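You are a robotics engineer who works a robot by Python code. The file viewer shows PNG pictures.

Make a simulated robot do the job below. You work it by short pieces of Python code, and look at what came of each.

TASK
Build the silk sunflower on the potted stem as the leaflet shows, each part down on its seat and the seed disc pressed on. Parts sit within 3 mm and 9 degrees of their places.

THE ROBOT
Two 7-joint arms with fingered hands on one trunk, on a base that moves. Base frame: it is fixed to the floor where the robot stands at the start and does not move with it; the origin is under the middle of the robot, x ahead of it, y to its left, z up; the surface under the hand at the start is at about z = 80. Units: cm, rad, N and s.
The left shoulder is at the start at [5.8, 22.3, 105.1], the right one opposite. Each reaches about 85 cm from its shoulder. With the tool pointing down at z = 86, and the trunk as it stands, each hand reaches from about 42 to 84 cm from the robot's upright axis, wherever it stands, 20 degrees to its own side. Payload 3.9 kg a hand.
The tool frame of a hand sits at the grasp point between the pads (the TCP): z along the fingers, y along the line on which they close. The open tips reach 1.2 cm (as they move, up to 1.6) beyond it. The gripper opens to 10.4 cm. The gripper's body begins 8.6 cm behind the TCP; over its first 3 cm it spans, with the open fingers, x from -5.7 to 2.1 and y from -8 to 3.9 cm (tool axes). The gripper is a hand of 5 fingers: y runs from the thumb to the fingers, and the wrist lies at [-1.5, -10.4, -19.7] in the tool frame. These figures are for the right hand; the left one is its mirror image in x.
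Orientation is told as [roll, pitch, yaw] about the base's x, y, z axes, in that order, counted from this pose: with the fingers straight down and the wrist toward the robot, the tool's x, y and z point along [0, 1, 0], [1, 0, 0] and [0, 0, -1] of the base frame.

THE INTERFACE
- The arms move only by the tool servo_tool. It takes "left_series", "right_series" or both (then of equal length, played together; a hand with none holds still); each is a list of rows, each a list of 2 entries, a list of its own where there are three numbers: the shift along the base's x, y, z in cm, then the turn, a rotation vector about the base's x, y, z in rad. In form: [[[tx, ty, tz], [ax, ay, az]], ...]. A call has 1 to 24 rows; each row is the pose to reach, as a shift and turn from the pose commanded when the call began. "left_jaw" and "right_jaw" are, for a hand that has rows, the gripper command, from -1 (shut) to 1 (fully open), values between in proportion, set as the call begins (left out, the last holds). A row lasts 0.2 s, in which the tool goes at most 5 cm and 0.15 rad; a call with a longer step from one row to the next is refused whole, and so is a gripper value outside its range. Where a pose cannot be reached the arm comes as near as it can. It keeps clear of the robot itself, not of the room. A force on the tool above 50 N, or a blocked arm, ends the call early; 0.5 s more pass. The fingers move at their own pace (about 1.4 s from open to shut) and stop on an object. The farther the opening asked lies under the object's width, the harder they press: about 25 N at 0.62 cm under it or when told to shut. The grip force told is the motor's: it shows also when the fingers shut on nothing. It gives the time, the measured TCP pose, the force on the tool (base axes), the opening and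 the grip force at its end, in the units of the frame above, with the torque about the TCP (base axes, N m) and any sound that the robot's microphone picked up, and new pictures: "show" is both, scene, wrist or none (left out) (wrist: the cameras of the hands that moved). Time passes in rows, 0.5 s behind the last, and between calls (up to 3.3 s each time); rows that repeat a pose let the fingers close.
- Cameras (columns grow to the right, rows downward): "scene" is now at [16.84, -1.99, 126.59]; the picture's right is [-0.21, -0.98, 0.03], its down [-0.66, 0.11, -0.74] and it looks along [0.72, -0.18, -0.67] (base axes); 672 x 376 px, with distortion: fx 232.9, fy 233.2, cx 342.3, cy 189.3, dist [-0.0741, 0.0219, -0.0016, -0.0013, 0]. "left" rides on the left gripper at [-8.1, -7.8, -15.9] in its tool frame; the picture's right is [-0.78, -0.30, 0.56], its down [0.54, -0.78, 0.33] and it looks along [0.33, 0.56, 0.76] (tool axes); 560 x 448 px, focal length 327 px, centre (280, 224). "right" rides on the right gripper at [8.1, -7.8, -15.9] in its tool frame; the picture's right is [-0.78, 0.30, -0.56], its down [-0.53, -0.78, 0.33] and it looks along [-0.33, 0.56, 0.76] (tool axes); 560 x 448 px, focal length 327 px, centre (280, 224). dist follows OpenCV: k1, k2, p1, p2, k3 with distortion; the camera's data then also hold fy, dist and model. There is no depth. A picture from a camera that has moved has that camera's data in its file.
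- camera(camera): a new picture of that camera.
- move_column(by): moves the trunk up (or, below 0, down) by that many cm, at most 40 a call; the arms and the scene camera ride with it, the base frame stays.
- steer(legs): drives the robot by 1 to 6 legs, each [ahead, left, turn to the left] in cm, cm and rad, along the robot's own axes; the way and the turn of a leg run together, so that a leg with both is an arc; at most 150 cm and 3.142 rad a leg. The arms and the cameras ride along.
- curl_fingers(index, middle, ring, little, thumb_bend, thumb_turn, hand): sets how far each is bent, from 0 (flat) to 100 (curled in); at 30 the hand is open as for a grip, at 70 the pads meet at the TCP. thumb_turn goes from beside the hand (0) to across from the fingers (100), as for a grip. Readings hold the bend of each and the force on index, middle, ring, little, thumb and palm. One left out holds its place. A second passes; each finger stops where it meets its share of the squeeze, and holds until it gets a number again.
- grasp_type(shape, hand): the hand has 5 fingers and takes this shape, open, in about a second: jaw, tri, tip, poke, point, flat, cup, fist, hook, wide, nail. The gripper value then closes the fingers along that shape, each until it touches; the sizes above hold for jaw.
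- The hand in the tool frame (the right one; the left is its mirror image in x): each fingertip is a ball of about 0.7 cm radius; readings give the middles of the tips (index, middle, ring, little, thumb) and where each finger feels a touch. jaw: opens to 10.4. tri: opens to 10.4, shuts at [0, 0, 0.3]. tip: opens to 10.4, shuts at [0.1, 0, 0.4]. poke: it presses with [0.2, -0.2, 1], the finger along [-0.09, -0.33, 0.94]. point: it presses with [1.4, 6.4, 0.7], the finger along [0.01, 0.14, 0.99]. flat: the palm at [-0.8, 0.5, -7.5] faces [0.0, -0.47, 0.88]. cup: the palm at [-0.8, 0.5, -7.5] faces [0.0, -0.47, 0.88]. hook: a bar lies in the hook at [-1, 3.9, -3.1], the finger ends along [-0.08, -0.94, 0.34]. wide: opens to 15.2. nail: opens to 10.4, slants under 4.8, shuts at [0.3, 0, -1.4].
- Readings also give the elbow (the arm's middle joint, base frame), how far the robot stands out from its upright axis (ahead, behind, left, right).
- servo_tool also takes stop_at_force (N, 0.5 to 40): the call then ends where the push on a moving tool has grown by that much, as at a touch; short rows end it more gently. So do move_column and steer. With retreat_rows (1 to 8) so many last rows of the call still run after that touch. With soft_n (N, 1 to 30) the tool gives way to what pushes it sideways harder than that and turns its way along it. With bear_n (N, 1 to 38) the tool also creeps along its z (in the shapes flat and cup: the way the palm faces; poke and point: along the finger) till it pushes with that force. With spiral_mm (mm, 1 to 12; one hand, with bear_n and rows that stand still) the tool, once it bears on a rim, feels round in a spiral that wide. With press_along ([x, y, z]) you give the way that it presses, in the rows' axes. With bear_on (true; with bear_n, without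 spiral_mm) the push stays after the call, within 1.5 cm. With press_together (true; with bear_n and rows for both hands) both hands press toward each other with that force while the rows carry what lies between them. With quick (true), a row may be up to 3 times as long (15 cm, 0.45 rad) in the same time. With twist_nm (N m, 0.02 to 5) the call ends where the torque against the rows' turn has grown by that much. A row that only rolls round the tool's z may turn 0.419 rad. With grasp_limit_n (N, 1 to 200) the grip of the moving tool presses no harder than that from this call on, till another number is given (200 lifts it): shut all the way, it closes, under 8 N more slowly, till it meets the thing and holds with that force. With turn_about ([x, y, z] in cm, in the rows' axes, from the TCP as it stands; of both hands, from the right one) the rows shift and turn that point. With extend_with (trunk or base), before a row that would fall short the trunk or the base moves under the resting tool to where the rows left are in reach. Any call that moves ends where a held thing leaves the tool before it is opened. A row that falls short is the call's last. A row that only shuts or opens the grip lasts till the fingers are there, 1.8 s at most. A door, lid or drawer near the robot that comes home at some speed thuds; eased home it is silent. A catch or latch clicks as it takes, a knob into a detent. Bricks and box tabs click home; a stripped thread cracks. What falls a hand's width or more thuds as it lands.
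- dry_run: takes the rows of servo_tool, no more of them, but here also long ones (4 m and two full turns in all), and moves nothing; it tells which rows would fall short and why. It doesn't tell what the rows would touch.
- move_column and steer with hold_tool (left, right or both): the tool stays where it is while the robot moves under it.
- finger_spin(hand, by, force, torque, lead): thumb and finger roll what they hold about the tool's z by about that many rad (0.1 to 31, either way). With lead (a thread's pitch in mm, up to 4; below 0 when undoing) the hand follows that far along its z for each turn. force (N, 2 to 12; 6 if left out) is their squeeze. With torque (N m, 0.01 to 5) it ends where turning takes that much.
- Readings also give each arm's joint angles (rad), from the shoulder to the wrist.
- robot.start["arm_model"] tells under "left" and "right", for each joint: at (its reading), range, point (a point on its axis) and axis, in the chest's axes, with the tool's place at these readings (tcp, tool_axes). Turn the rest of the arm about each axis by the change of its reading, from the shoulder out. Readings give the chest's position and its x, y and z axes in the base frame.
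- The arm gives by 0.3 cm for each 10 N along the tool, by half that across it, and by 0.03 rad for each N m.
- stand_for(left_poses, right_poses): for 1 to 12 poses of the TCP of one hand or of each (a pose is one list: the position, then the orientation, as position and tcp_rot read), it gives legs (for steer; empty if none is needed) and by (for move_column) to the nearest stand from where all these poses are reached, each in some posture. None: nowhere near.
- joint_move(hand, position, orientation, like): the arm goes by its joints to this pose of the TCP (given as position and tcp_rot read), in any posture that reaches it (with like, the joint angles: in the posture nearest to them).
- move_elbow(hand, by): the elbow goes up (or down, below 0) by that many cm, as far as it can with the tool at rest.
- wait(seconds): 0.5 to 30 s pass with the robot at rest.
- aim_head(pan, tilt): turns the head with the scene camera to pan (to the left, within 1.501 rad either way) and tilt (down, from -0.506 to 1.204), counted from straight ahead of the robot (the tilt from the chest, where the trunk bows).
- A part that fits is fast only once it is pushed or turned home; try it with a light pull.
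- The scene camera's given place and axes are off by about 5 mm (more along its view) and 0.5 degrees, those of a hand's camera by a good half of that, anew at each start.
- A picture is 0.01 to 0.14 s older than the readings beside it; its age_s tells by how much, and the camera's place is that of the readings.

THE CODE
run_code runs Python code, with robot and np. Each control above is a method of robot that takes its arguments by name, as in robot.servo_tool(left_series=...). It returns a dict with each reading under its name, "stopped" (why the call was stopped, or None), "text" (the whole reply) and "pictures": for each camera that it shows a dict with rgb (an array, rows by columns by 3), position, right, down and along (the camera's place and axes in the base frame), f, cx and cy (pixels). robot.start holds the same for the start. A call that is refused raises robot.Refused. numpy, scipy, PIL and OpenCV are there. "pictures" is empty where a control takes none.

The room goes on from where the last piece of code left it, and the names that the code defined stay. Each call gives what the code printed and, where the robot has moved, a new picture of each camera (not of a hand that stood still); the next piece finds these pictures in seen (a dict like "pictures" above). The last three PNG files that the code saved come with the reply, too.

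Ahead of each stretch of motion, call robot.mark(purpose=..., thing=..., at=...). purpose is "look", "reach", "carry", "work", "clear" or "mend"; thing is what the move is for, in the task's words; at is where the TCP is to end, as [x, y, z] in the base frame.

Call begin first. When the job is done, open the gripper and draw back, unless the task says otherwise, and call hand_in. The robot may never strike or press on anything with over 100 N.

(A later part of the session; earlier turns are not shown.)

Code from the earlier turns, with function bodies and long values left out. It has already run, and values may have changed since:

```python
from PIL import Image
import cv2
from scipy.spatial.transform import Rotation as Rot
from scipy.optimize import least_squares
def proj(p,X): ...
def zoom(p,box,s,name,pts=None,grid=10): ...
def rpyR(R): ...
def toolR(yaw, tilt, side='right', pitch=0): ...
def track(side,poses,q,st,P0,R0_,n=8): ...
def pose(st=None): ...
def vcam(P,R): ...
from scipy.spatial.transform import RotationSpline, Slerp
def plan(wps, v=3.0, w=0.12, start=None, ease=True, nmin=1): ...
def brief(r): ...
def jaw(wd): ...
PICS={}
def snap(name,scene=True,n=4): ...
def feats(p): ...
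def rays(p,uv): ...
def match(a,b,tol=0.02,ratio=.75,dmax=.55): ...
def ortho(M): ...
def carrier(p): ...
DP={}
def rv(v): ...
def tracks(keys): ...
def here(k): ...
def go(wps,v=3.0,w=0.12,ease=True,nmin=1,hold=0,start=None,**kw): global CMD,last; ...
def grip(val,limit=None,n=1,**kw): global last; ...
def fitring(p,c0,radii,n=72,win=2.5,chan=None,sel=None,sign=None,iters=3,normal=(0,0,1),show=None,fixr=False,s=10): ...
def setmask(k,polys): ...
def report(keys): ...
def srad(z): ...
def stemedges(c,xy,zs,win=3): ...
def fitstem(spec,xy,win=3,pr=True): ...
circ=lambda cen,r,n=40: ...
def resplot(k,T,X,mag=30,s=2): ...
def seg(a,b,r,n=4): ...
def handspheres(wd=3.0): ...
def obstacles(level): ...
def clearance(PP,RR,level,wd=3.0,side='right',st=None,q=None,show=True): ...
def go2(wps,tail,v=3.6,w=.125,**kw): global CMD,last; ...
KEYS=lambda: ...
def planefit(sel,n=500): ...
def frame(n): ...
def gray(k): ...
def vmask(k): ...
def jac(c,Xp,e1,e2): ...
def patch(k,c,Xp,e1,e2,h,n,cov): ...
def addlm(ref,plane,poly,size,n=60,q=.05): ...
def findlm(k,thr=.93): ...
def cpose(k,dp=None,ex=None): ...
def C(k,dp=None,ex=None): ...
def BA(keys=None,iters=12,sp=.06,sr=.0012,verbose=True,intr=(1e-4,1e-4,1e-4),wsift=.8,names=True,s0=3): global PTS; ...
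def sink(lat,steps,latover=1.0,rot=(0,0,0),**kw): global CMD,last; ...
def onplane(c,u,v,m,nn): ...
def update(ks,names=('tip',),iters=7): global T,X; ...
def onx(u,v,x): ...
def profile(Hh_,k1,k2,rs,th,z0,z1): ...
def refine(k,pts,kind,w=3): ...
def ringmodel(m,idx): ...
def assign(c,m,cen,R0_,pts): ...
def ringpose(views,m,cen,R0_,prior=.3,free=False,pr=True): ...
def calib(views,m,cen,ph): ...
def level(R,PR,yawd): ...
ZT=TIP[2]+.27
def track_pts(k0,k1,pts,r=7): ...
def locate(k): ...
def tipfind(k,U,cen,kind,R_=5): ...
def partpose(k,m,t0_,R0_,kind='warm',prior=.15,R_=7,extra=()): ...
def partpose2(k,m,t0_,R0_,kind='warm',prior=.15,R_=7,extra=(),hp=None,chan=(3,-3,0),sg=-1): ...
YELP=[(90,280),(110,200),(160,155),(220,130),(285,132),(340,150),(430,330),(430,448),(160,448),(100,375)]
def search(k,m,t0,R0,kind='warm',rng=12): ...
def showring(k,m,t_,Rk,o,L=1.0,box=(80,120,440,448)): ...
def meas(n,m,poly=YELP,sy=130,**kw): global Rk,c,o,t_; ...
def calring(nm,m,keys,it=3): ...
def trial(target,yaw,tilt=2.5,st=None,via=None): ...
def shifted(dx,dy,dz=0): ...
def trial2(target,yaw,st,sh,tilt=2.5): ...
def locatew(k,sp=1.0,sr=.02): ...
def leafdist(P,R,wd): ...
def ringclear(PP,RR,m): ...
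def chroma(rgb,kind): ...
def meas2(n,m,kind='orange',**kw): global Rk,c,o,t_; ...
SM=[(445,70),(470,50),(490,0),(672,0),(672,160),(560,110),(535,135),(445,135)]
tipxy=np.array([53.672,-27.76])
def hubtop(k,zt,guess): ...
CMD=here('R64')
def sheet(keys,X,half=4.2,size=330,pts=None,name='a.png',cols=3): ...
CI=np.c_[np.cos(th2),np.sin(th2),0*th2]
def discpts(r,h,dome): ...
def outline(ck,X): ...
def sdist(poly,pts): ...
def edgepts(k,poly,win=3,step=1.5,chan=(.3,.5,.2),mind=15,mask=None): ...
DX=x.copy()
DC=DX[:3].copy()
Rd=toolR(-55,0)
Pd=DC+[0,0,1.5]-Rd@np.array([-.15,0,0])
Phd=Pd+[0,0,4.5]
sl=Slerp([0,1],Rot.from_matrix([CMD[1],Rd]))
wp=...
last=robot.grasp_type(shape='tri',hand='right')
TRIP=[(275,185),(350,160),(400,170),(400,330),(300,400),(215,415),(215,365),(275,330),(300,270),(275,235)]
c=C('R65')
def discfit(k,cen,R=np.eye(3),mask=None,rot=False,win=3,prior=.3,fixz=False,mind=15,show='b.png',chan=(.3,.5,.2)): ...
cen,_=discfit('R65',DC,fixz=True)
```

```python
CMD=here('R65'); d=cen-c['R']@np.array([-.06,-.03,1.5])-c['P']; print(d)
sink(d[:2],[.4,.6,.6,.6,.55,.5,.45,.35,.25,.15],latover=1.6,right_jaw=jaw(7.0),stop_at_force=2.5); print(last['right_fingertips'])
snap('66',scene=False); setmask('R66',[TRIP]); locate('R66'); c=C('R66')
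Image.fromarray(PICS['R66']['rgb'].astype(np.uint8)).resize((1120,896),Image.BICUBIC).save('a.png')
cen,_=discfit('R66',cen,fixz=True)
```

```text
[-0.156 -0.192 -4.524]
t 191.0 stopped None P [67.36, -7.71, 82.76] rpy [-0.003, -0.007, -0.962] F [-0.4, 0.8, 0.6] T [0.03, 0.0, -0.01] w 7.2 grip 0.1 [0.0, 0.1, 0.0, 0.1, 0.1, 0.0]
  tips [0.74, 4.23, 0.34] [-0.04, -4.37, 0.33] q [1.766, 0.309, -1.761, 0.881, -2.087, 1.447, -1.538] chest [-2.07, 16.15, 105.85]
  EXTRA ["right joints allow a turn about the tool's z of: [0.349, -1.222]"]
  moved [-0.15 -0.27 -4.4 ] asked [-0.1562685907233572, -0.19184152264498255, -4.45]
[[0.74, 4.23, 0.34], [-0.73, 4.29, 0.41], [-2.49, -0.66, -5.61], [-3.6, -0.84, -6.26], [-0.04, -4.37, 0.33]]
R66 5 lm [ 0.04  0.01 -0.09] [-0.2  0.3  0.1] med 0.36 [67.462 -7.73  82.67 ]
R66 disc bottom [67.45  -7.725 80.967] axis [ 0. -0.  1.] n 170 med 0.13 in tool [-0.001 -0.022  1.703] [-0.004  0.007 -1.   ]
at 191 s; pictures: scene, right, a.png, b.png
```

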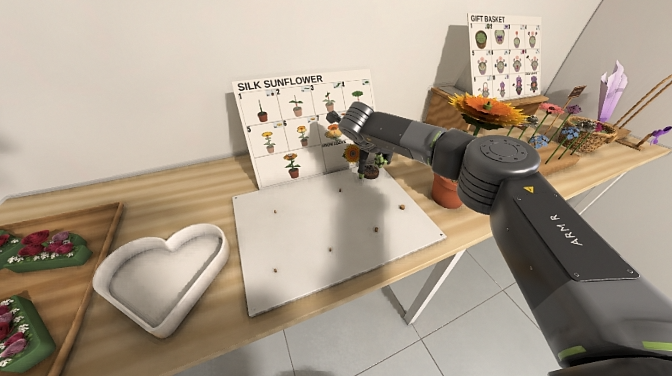

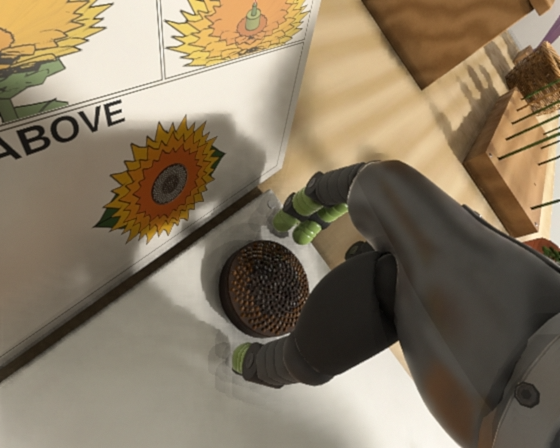

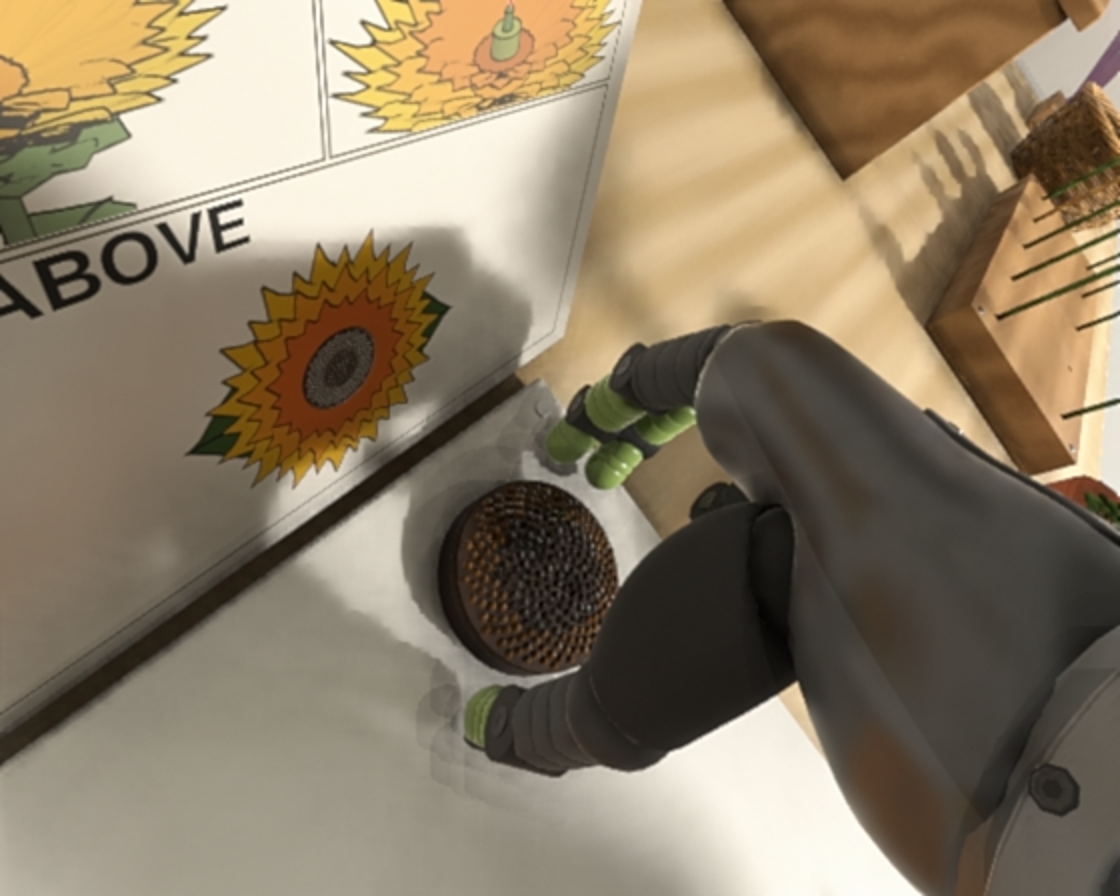

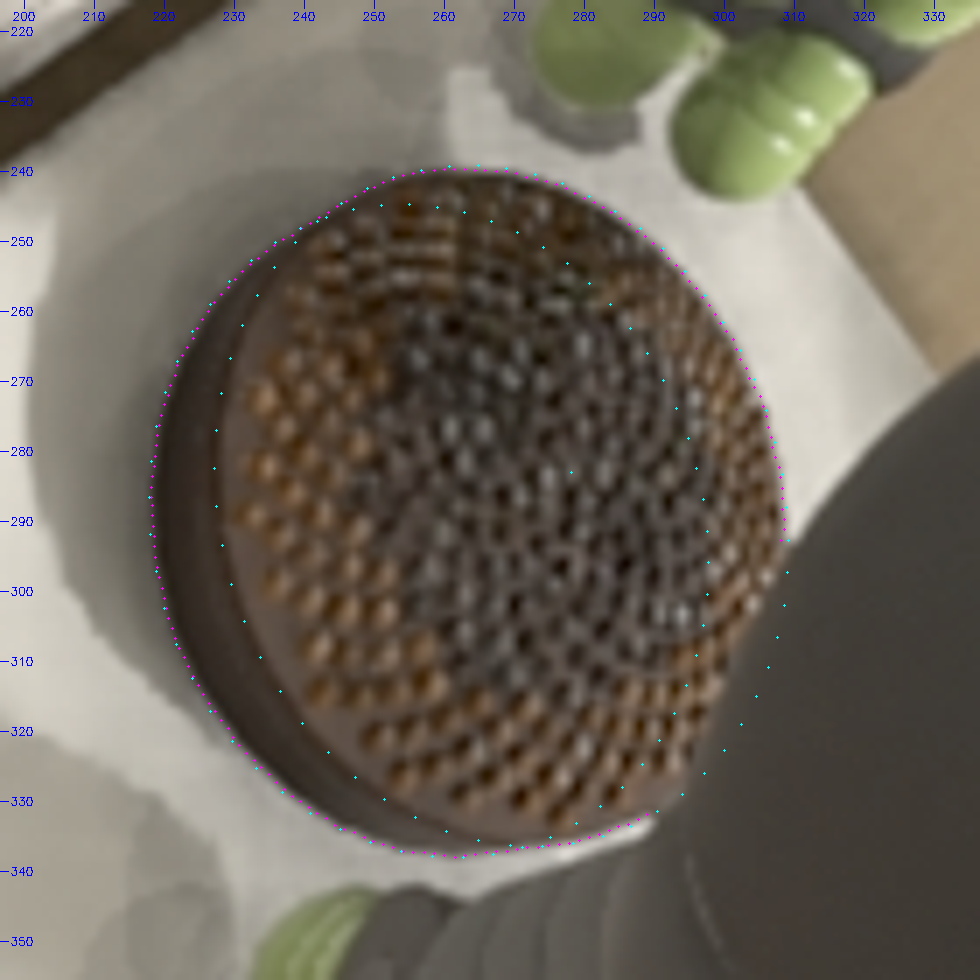

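```python
def discfit(k,cen,R=np.eye(3),mask=None,rot=False,win=3,prior=.3,fixz=False,fitr=False,mind=15,show='b.png',chan=(.3,.5,.2),sel=None):
    ck=C(k); x=np.zeros(6); free=np.array([1,1,not fixz,rot,rot,fitr],bool)
    def full(y): x=np.zeros(6); x[free]=y; return x
    def model(x): return (discpts(DX[3]+x[5],DX[4],DX[5])@(rv([x[3],x[4],0])@R).T)+cen+x[:3]
    W=np.r_[[.3/prior]*3,6,6,3]
    for it in range(3):
        E=edgepts(k,outline(ck,model(x)),win=win if it==0 else 1.8,mask=mask,mind=mind,chan=chan)
        if sel: E=E[sel(E)]
        s_=least_squares(lambda y:np.r_[sdist(outline(ck,model(full(y))),E)-DX[6],y*W[free]],x[free],loss='soft_l1',f_scale=.3); x=full(s_.x)
    cen=cen+x[:3]; R=rv([x[3],x[4],0])@R
    print(k,'disc bottom',cen,'axis',R[:,2],'r',round(DX[3]+x[5],3),'n',len(E),'med',np.median(np.abs(s_.fun[:len(E)])).round(2),'in tool',ck['R'].T@(cen-ck['P']),ck['R'].T@R[:,2])
    if show:
        u=proj(ck,cen+R[:,2]*.8).astype(int); p=dict(rgb=np.clip((PICS[k]['rgb']/255.)**.7*255,0,255).astype(np.uint8))
        im=zoom(p,(u[0]-70,u[1]-70,u[0]+70,u[1]+70),7,None,pts=E)
        for a,b in proj(ck,np.vstack([CI[::2]*DX[3],CI[::2]*DX[3]+[0,0,DX[4]],[[0,0,DX[4]+DX[5]]]])@R.T+cen): cv2.circle(im,(int((a-u[0]+70.5)*7),int((b-u[1]+70.5)*7)),1,(0,255,255),-1)
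        Image.fromarray(im).save(show)
    return cen,R
for k in ('R65','R66'): discfit(k,DC,fixz=True,fitr=True,show=None)
sink([0,0],[.15,.15,.12],stop_at_force=2)
grip(-1,18,n=1); print(last['right_fingertips'])
snap('67',scene=False); setmask('R67',[TRIP]); locate('R67'); c=C('R67')
Image.fromarray(PICS['R67']['rgb'].astype(np.uint8)).resize((1120,896),Image.BICUBIC).save('a.png')
cen,_=discfit('R67',DC,fixz=True,fitr=True)
```

```text
R65 disc bottom [67.432 -7.653 81.095] axis [0. 0. 1.] r 2.881 n 174 med 0.11 in tool [-0.272  0.     6.001] [-0.003  0.005 -1.   ]
R66 disc bottom [67.467 -7.636 81.095] axis [0. 0. 1.] r 2.864 n 170 med 0.09 in tool [ 0.064 -0.084  1.575] [-0.004  0.007 -1.   ]
t 191.9 stopped None P [67.3, -7.8, 82.34] rpy [-0.003, -0.007, -0.962] F [0.0, -0.3, 0.3] T [0.02, 0.05, -0.02] w 7.2 grip 0.1 [0.0, 0.1, 0.0, 0.0, 0.0, 0.0]
  tips [0.74, 4.23, 0.34] [-0.04, -4.37, 0.33] q [1.761, 0.312, -1.765, 0.883, -2.091, 1.44, -1.532] chest [-2.07, 16.14, 105.85]
  EXTRA ["right joints allow a turn about the tool's z of: [0.349, -1.222]"]
  moved [-0.06 -0.09 -0.42] asked [0.0, 0.0, -0.42]
t 193.3 stopped None P [67.29, -7.79, 82.31] rpy [-0.003, -0.007, -0.962] F [-0.1, 0.3, -0.2] T [0.0, 0.01, 0.01] w 5.08 grip 17.9 [5.3, 5.5, 0.0, 0.0, 10.7, 0.0]
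  tips [0.91, 3.12, 0.38] [0.03, -3.47, 0.33] q [1.761, 0.312, -1.765, 0.885, -2.091, 1.44, -1.532] chest [-2.07, 16.15, 105.85]
  EXTRA ['left_mean force: [-0.08, 0.21, -0.14]', 'right_mean force: [0.06, 0.0, -0.13]', 'right_touch: [[0.81, 2.71, 0.41], [-0.79, 2.78, 0.34], -, -, [0.13, -3.1, 0.37]]', "right joints allow a turn about the tool's z of: [0.349, -1.222]"]
[[0.91, 3.12, 0.38], [-0.81, 3.1, 0.42], [-2.47, -0.65, -5.76], [-3.64, -0.81, -6.5], [0.03, -3.47, 0.33]]
R67 5 lm [-0.04 -0.04 -0.11] [-1.8 -0.2  0.3] med 0.19 [67.396 -7.819 82.154]
R67 disc bottom [67.461 -7.6   81.095] axis [0. 0. 1.] r 2.853 n 120 med 0.13 in tool [ 0.183 -0.15   1.057] [-0.005  0.007 -1.   ]
at 193 s; pictures: scene, right, a.png, b.png
```

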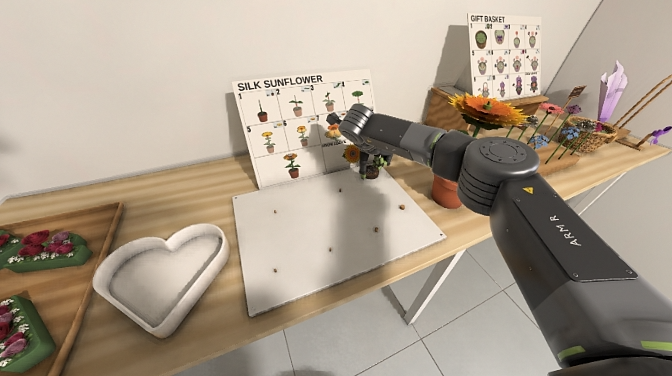

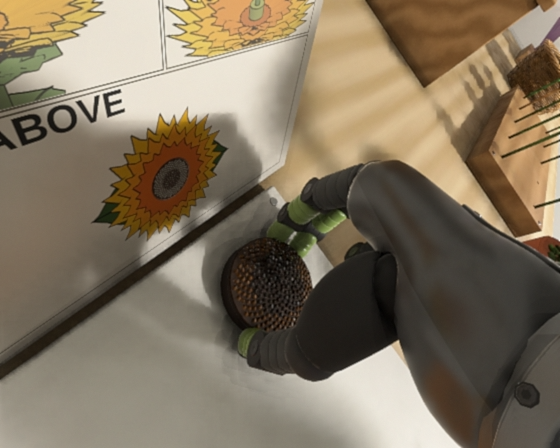

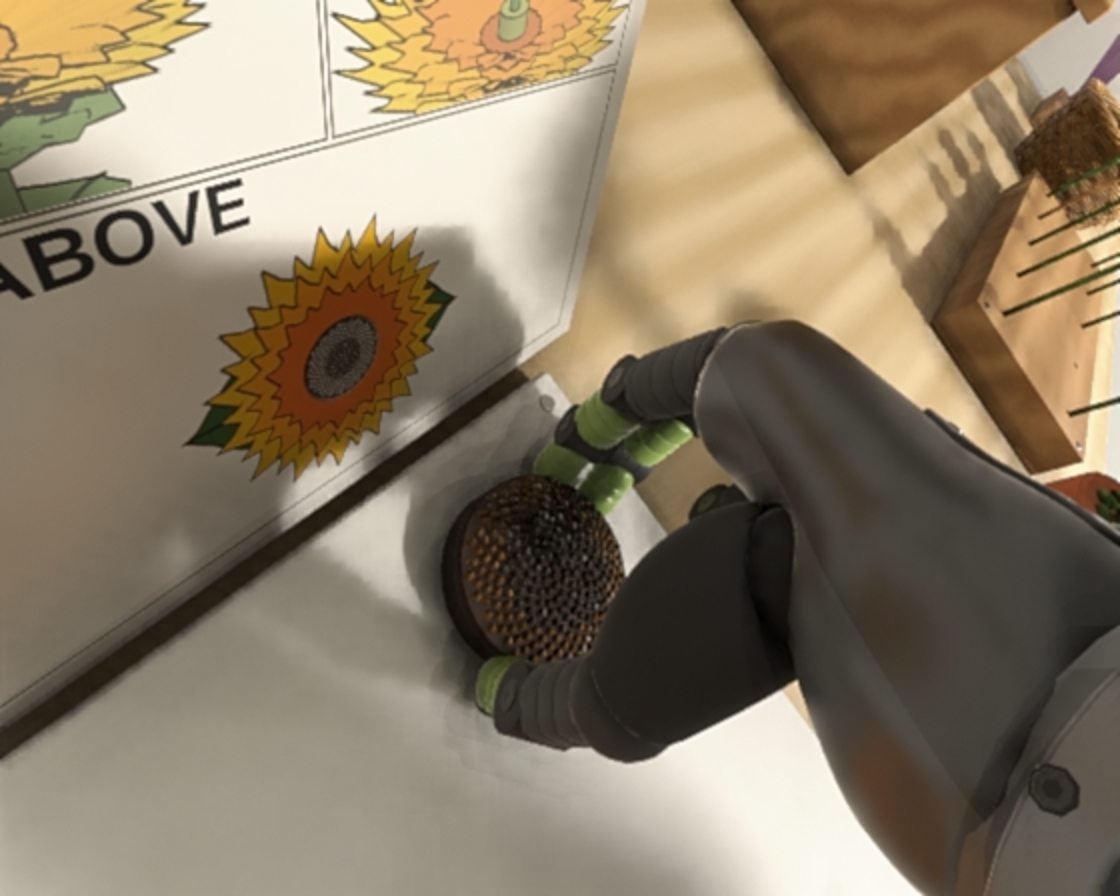

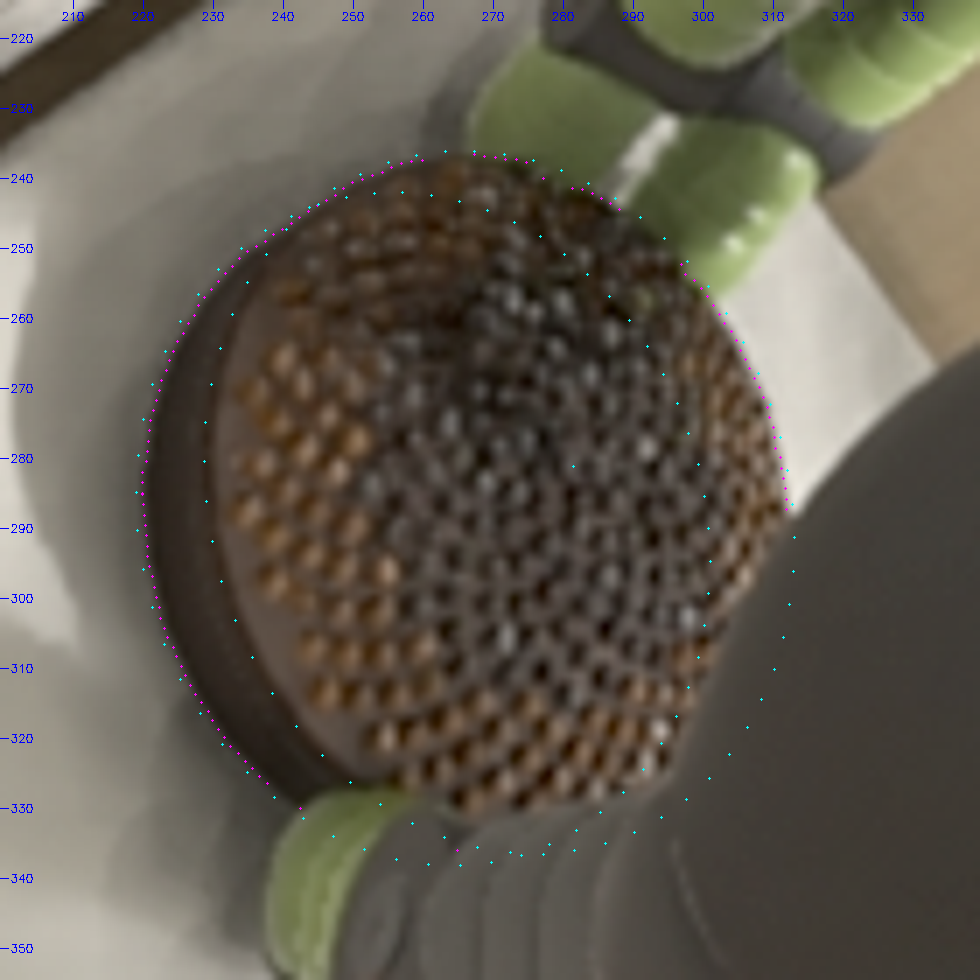

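```python
for k in ('R65','R66','R67'):
    DP[k]=np.zeros(6); print(k,C(k)['P']); cen,_=discfit(k,DC,fixz=True,fitr=True,show=None)
c=C('R67'); DT=c['R'].T@(cen-c['P']); DRt=c['R'].T@np.eye(3); CMD=here('R67')
robot.mark(purpose='carry',thing='seed disc',at=[53.7,-27.7,109.5])
rows=[[[0,0,z],[0,0,0]] for z in (.15,.4,.8,1.4,2.2,3.0)]
last=robot.servo_tool(right_series=rows); brief(last); print(last['right_fingertips'])
snap('68',scene=False); PICS['R68']['skip']=True; c=C('R68'); CMD=here('R68')
DX[3]=2.875
cen,Rk=discfit('R68',c['P']+c['R']@DT,c['R']@DRt,fixz=True,fitr=True)
Image.fromarray(PICS['R68']['rgb'].astype(np.uint8)).resize((1120,896),Image.BICUBIC).save('a.png')
```

```text
R65 [67.612 -7.53  87.093]
R65 disc bottom [67.395 -7.728 81.095] axis [0. 0. 1.] r 2.881 n 174 med 0.1 in tool [-0.272 -0.001  6.   ] [-0.003  0.006 -1.   ]
R66 [67.419 -7.741 82.759]
R66 disc bottom [67.413 -7.707 81.095] axis [0. 0. 1.] r 2.88 n 170 med 0.1 in tool [ 0.021 -0.043  1.664] [-0.003  0.007 -1.   ]
R67 [67.435 -7.777 82.262]
R67 disc bottom [67.486 -7.631 81.095] axis [0. 0. 1.] r 2.873 n 120 med 0.13 in tool [ 0.13  -0.097  1.166] [-0.004  0.006 -1.   ]
t 194.9 stopped None P [67.33, -7.9, 85.39] rpy [-0.003, -0.005, -0.963] F [0.6, -0.1, 0.7] T [0.0, 0.04, -0.01] w 4.76 grip 17.7 [8.8, 8.6, 0.0, 0.0, 16.9, 0.0]
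  tips [0.91, 3.12, 0.38] [0.03, -3.47, 0.33] q [1.808, 0.316, -1.751, 0.892, -2.072, 1.482, -1.56] chest [-2.08, 16.15, 105.85]
  EXTRA ['right_touch: [[0.76, 2.62, 0.38], [-0.86, 2.62, 0.4], -, -, [0.16, -2.97, 0.29]]', "right joints allow a turn about the tool's z of: [0.349, -1.222]"]
[[0.91, 3.12, 0.38], [-0.91, 3.03, 0.33], [-2.51, -0.49, -6.5], [-3.72, -0.56, -6.93], [0.03, -3.47, 0.33]]
R68 disc bottom [67.432 -7.741 84.203] axis [0.    0.001 1.   ] r 2.879 n 125 med 0.09 in tool [ 0.141 -0.1    1.166] [-0.004  0.006 -1.   ]
at 195 s; pictures: scene, right, b.png, a.png
```

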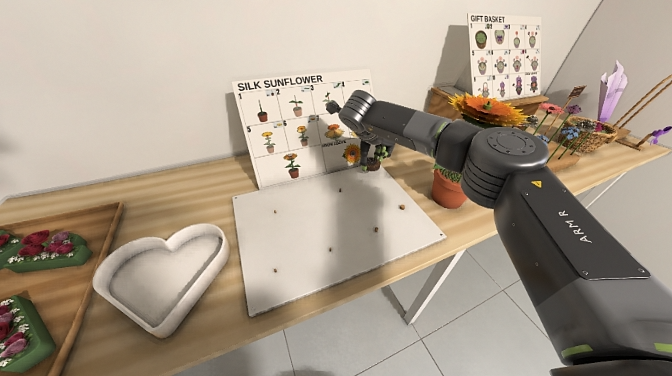

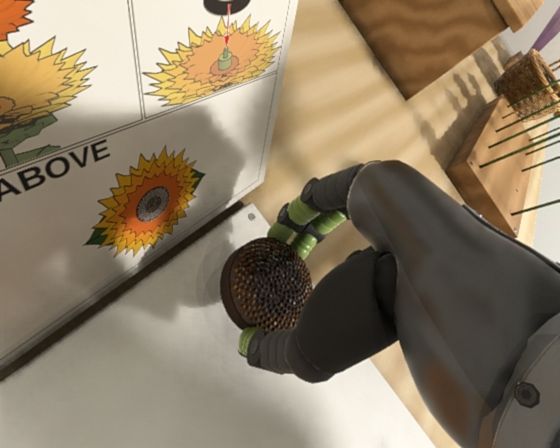

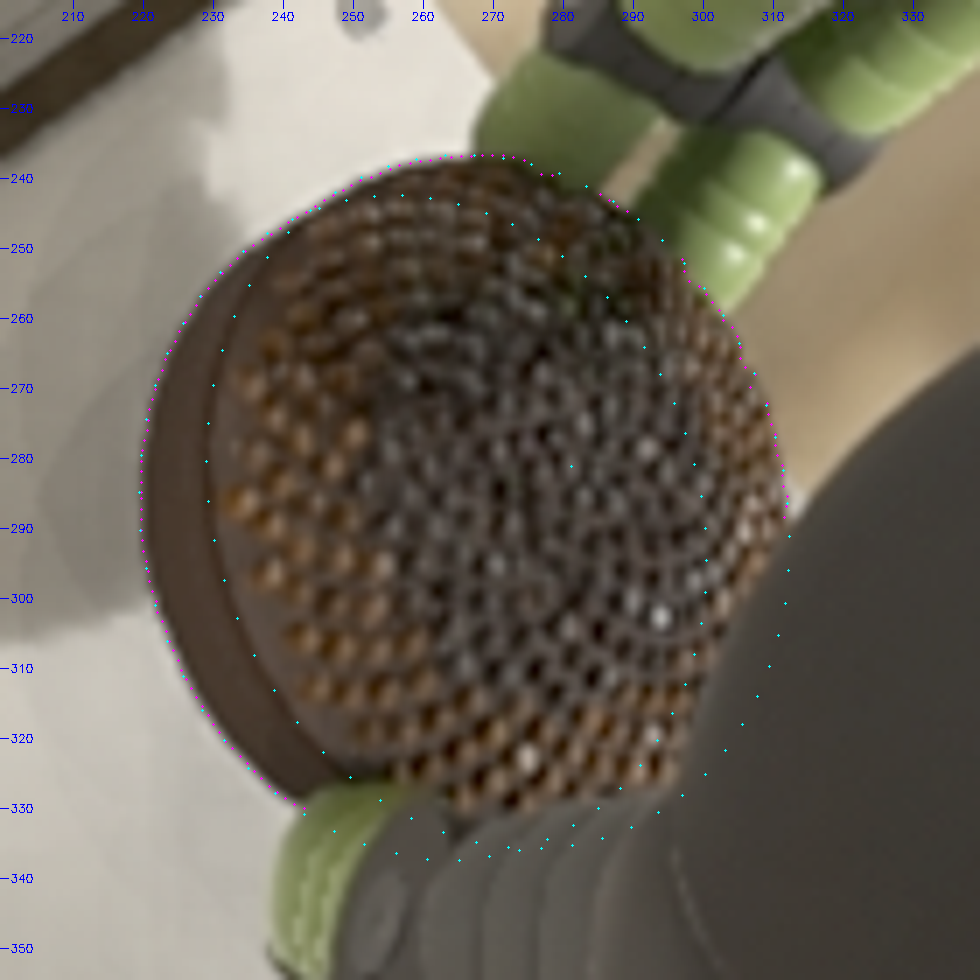

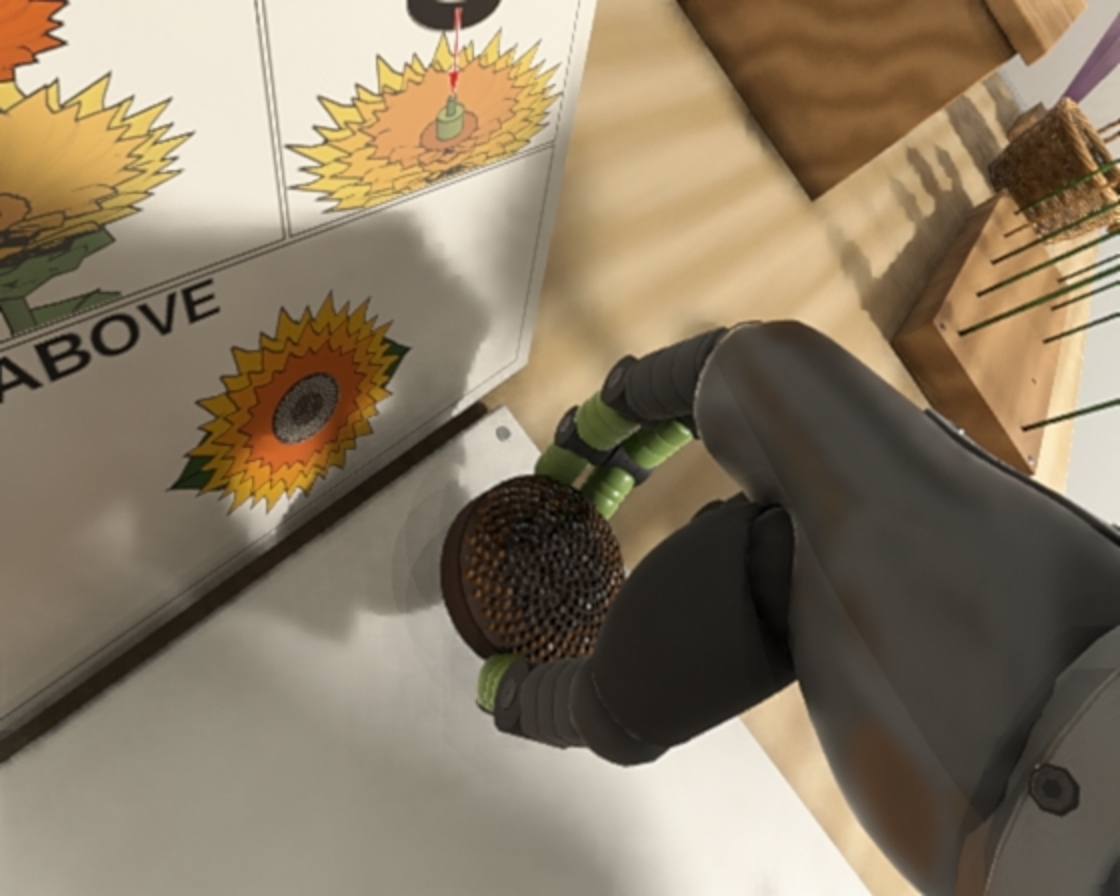

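```python
DT=np.array([.13,-.09,1.19]); PR=c['R'].T@Rk
Rt=level(CMD[1],PR,41); print(np.degrees(rpyR(Rt)))
Ph=np.r_[tipxy,ZT+.9]-Rt@DT; print('hover',Ph)
sl=Slerp([0,1],Rot.from_matrix([CMD[1],Rt]))
wp=[(CMD[0]+[-.6,.3,9],sl(.03).as_matrix()),(np.array([65,-8,107.5]),sl(.15).as_matrix()),(np.array([60.5,-15,114.0]),sl(.55).as_matrix()),(Ph+[0,0,2.4],Rt)]
rows,PP,RR=plan(wp,3.6,.125,start=CMD); print(len(rows))
q=clearance(PP,RR,4,wd=5.8); O=obstacles(4)
dcl=np.array([(np.linalg.norm((P+(DT+CI[::6]*2.9)@R.T)[:,None]-O[None,:,:3],axis=2)-O[None,:,3]).min() for P,R in zip(PP,RR)]); print(dcl.round(1))
r=robot.dry_run(right_series=rows+[[(np.array(rows[-1][0])-[0,0,5]).tolist(),rows[-1][1]]]); print(r['text'])
assert 'every row is in reach' in r['text'] and dcl.min()>2.5 and len(rows)<=21
go2(wp,[1.0,.8,.6],v=3.6,w=.125)
snap('69'); setmask('R69',[YELP,TRIP]); setmask('S69',[SM]); locate('R69'); locate('S69'); c=C('R69')
Image.fromarray(PICS['R69']['rgb'].astype(np.uint8)).resize((1120,896),Image.BICUBIC).save('a.png')
cen,Rk=discfit('R69',c['P']+c['R']@DT,c['R']@PR,fixz=True,fitr=True,mind=8)
s=C('S69'); zoom(PICS['S69'],(445,60,535,135),12,'c.png',pts=np.vstack([proj(s,cen+CI[::3]*2.875),proj(s,PTS['tip'])]))
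```

```text
[ -0.21   -0.325 -14.103]
hover [ 53.722 -27.902 111.417]
16
[67.3 -7.8 87.4] [ -0.  -0. -55.] hand 11.4 arm 6.1 ik 0.0 [ 1.83  0.31 -1.74  0.88 -2.06  1.5  -1.59] el [ 33. -14. 108.]
[67.1 -7.7 89.7] [ -0.  -0. -55.] hand 11.7 arm 6.3 ik 0.0 [ 1.87  0.31 -1.73  0.88 -2.05  1.53 -1.62] el [ 33. -14. 109.]
[66.9 -7.6 92.4] [ -0.  -0. -54.] hand 10.7 arm 6.7 ik 0.0 [ 1.91  0.31 -1.72  0.88 -2.03  1.56 -1.65] el [ 33. -14. 111.]
[66.7 -7.6 95.4] [ -0.  -0. -53.] hand 9.2 arm 7.5 ik 0.0 [ 1.96  0.31 -1.71  0.87 -2.01  1.59 -1.69] el [ 33. -14. 112.]
[66.4 -7.6 98.8] [ -0.  -0. -52.] hand 8.1 arm 8.7 ik 0.0 [ 2.01  0.31 -1.69  0.86 -2.    1.62 -1.75] el [ 32. -14. 114.]
[ 66.   -7.7 102.4] [ -0.  -0. -51.] hand 7.8 arm 10.2 ik 0.0 [ 2.06  0.3  -1.68  0.83 -1.98  1.65 -1.81] el [ 32. -14. 115.]
[ 65.4  -7.9 105.8] [ -0.  -0. -50.] hand 7.8 arm 11.4 ik 0.0 [ 2.11  0.29 -1.66  0.8  -1.96  1.68 -1.88] el [ 31. -14. 117.]
[ 64.6  -8.3 108.6] [ -0.  -0. -47.] hand 8.6 arm 12.4 ik 0.0 [ 2.16  0.31 -1.65  0.81 -1.95  1.69 -1.95] el [ 31. -14. 118.]
[ 63.2 -10.3 111.5] [ -0.  -0. -41.] hand 8.6 arm 13.0 ik 0.0 [ 2.21  0.39 -1.62  0.88 -1.92  1.69 -2.06] el [ 29. -17. 119.]
[ 61.5 -13.3 113.6] [ -0.  -0. -36.] hand 7.7 arm 13.7 ik 0.0 [ 2.25  0.5  -1.6   0.96 -1.9   1.68 -2.17] el [ 28. -20. 120.]
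[ 59.9 -16.  114. ] [ -0.  -0. -31.] hand 6.0 arm 14.1 ik 0.0 [ 2.27  0.61 -1.58  1.05 -1.88  1.66 -2.26] el [ 26. -23. 120.]
[ 58.5 -18.6 114. ] [ -0.  -0. -27.] hand 4.6 arm 14.1 ik 0.0 [ 2.27  0.7  -1.56  1.13 -1.85  1.64 -2.34] el [ 24. -26. 119.]
[ 57.1 -21.2 114. ] [ -0.  -0. -23.] hand 4.4 arm 14.2 ik 0.0 [ 2.28  0.79 -1.54  1.17 -1.83  1.63 -2.43] el [ 23. -28. 118.]
[ 55.8 -23.6 113.9] [ -0.  -0. -20.] hand 4.9 arm 14.6 ik 0.0 [ 2.29  0.86 -1.53  1.2  -1.8   1.61 -2.53] el [ 21. -30. 117.]
[ 54.7 -25.9 113.9] [ -0.  -0. -17.] hand 4.5 arm 15.0 ik 0.0 [ 2.29  0.92 -1.52  1.21 -1.78  1.6  -2.62] el [ 20. -31. 117.]
[ 53.7 -27.9 113.8] [ -0.  -0. -14.] hand 4.2 arm 15.3 ik 0.0 [ 2.29  0.96 -1.51  1.2  -1.76  1.59 -2.71] el [ 19. -32. 116.]
[15.8 15.4 14.6 14.2 14.4 13.  11.3 10.   7.9  5.9  4.6  4.4  4.3  3.7  3.2  4. ]
every row is in reach
right fingertips at the last pose, as now bent (base frame): [[56.9, -27.6, 108.3], [56.4, -29.4, 108.3], [52.6, -30.0, 115.2], [52.2, -31.2, 115.7], [50.3, -26.9, 108.4]]
t 199.2 stopped None P [53.66, -27.75, 111.26] rpy [-0.002, 0.003, -0.246] F [0.2, 0.9, -0.1] T [-0.05, 0.05, -0.03] w 4.77 grip 18.3 [8.6, 8.5, 0.0, 0.1, 16.8, 0.0]
  tips [0.91, 3.12, 0.38] [0.03, -3.47, 0.33] q [2.253, 1.007, -1.506, 1.279, -1.763, 1.566, -2.669] chest [-2.24, 16.1, 105.92]
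  EXTRA ['right_touch: [[0.73, 2.67, 0.32], [-0.8, 2.57, 0.3], -, -, [0.11, -3.01, 0.38]]', "right joints allow a turn about the tool's z of: [1.745, -0.175]"]
  cmd [ 53.722 -27.902 111.417] [-0.004 -0.006 -0.246]
R69 67 lm [ 0.03 -0.    0.07] [-0.5 -0.3 -1.6] med 0.03 [ 53.735 -27.827 111.338]
S69 75 lm [ 0.03 -0.02 -0.02] [ 0.3 -0.1 -0.1] med 0.07 [ 12.556  14.151 126.843]
R69 disc bottom [ 53.691 -27.683 110.147] axis [ 0.007 -0.003  1.   ] r 2.9 n 98 med 0.16 in tool [ 0.133 -0.075  1.19 ] [-0.004  0.006 -1.   ]
at 199 s; pictures: scene, right, a.png, b.png, c.png
```

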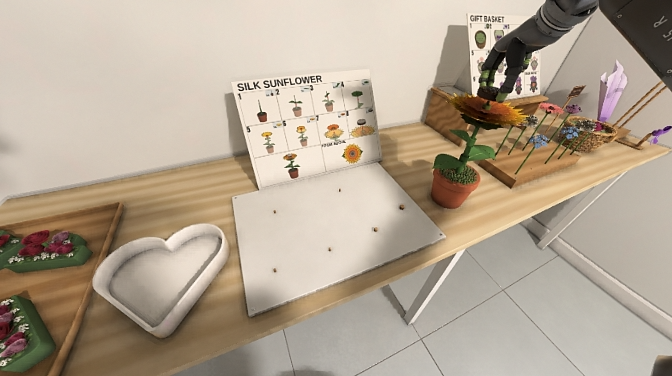

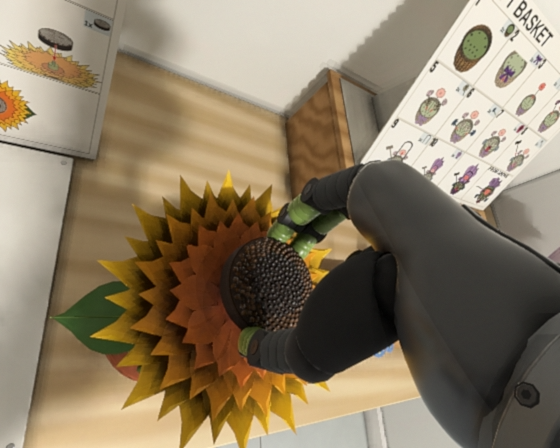

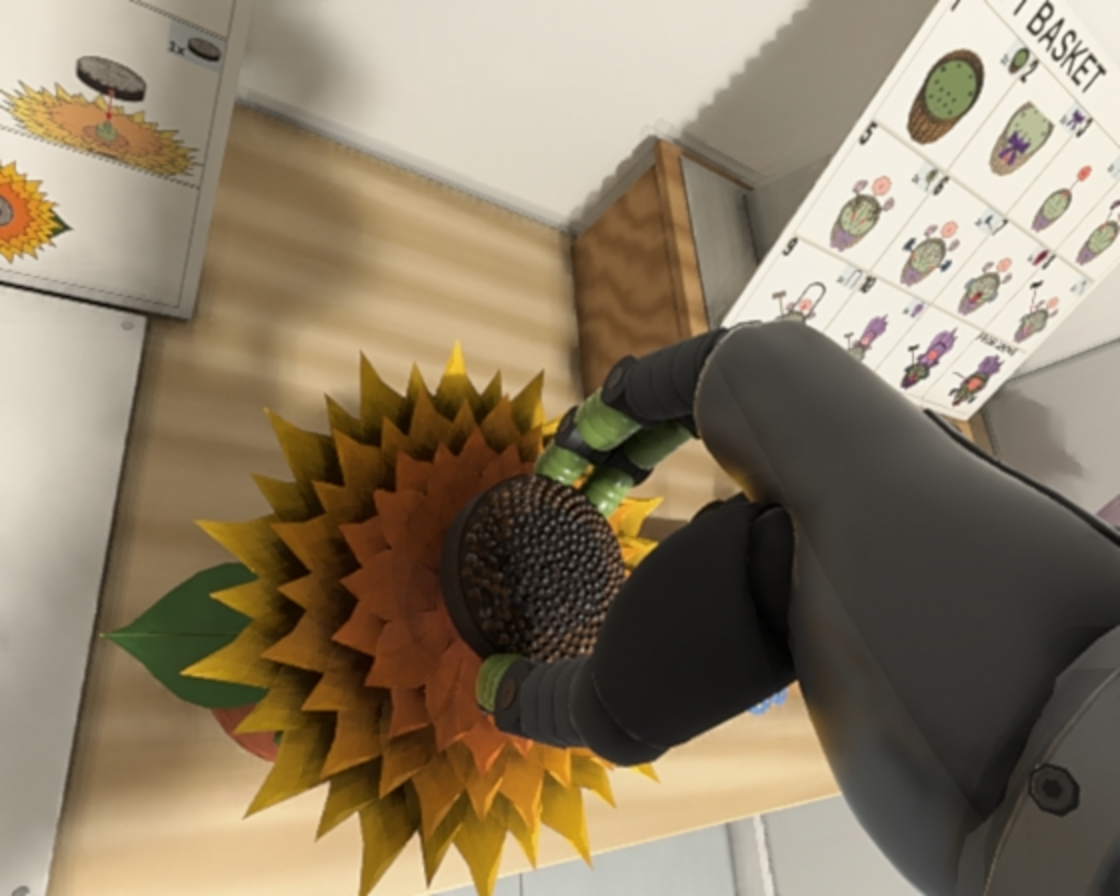

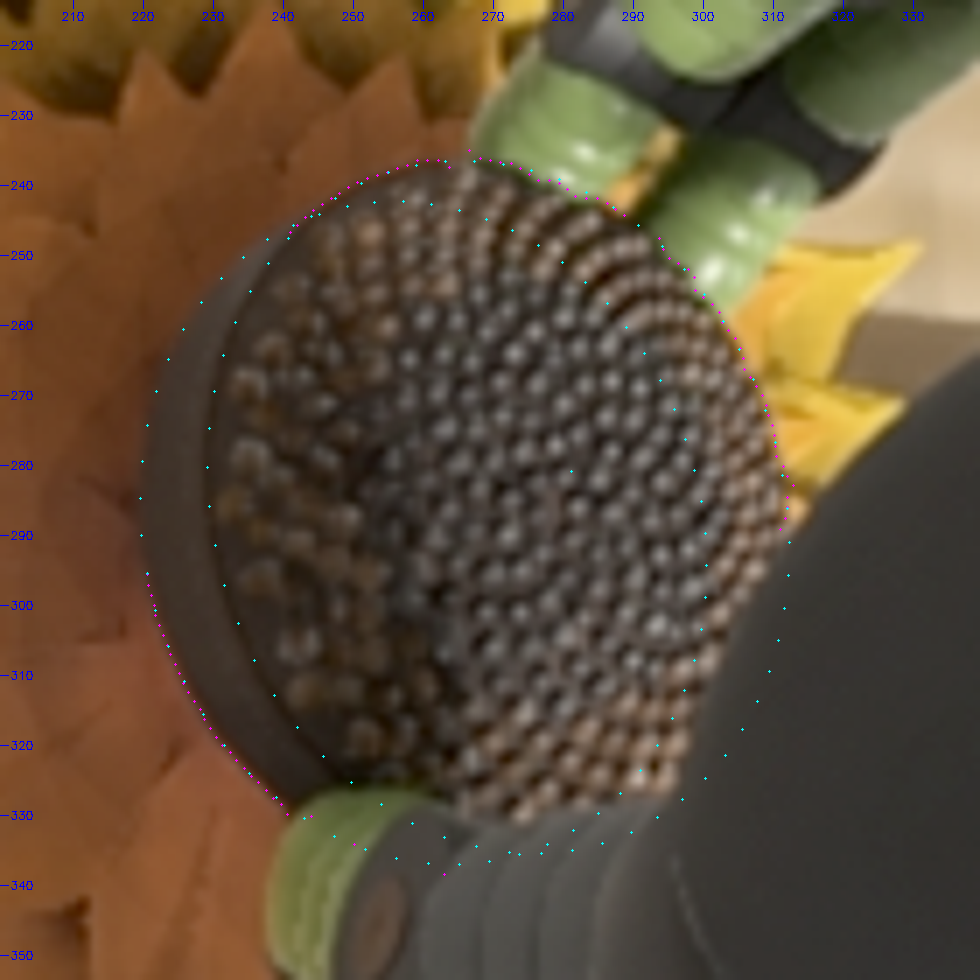

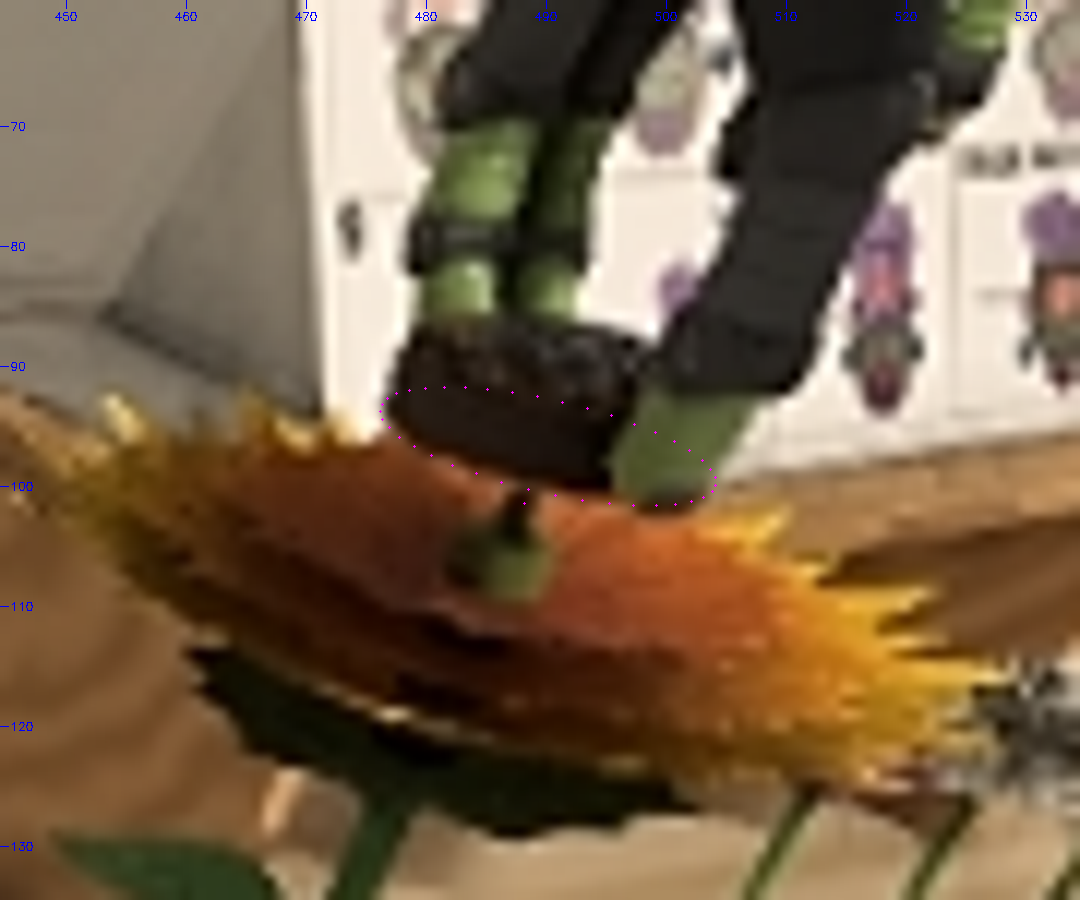

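```python
cen=c['P']+c['R']@DT; d=np.r_[53.668,-27.758,ZT+.25]-cen; dz=-d[2]; print(d)
sink(d[:2],[dz*.35,dz*.3,dz*.2,dz*.15],latover=dz*.65,rot=(0,-.005,0),stop_at_force=2.2)
def dmeas(n,fit=True):
    global c,cen,Rk
    snap(n); setmask('R'+n,[YELP,TRIP]); setmask('S'+n,[SM]); locate('R'+n); locate('S'+n); c=C('R'+n)
    print('by grip',c['P']+c['R']@DT,(c['R']@PR)[:,2])
    cen,Rk=discfit('R'+n,c['P']+c['R']@DT,c['R']@PR,fixz=True,fitr=True,mind=8,chan=(1,0,0))
    s=C('S'+n); zoom(PICS['S'+n],(445,60,535,135),12,'c.png',pts=np.vstack([proj(s,cen+CI[::3]*2.875),proj(s,PTS['tip'])]))
dmeas('70')
```

```text
[-0.008 -0.076 -0.571]
t 201.0 stopped None P [53.56, -27.67, 110.85] rpy [-0.002, -0.005, -0.248] F [0.1, -0.6, 0.7] T [0.02, 0.02, 0.0] w 4.77 grip 18.4 [8.7, 8.5, 0.1, 0.0, 16.8, 0.0]
  tips [0.91, 3.12, 0.38] [0.03, -3.47, 0.33] q [2.244, 1.023, -1.506, 1.307, -1.768, 1.552, -2.656] chest [-2.25, 16.1, 105.92]
  EXTRA ['right_touch: [[0.79, 2.61, 0.35], [-0.74, 2.57, 0.34], -, -, [0.12, -2.95, 0.29]]', "right joints allow a turn about the tool's z of: [1.745, -0.175]"]
  moved [-0.1   0.08 -0.41] asked [-0.007645116827561083, -0.07626539707332469, -0.5711921922945038]
R70 65 lm [ 0.11  0.01 -0.02] [-0.8  1.   1.7] med 0.03 [ 53.684 -27.756 110.798]
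S70 77 lm [ 0.02 -0.02 -0.01] [ 0.3 -0.1 -0.1] med 0.06 [ 12.543  14.153 126.846]
by grip [ 53.634 -27.613 109.607] [ 0.    -0.001  1.   ]
R70 disc bottom [ 53.656 -27.601 109.607] axis [ 0.    -0.001  1.   ] r 2.9 n 114 med 0.17 in tool [ 0.148 -0.071  1.19 ] [-0.004  0.006 -1.   ]
at 201 s; pictures: scene, right, b.png, c.png
```

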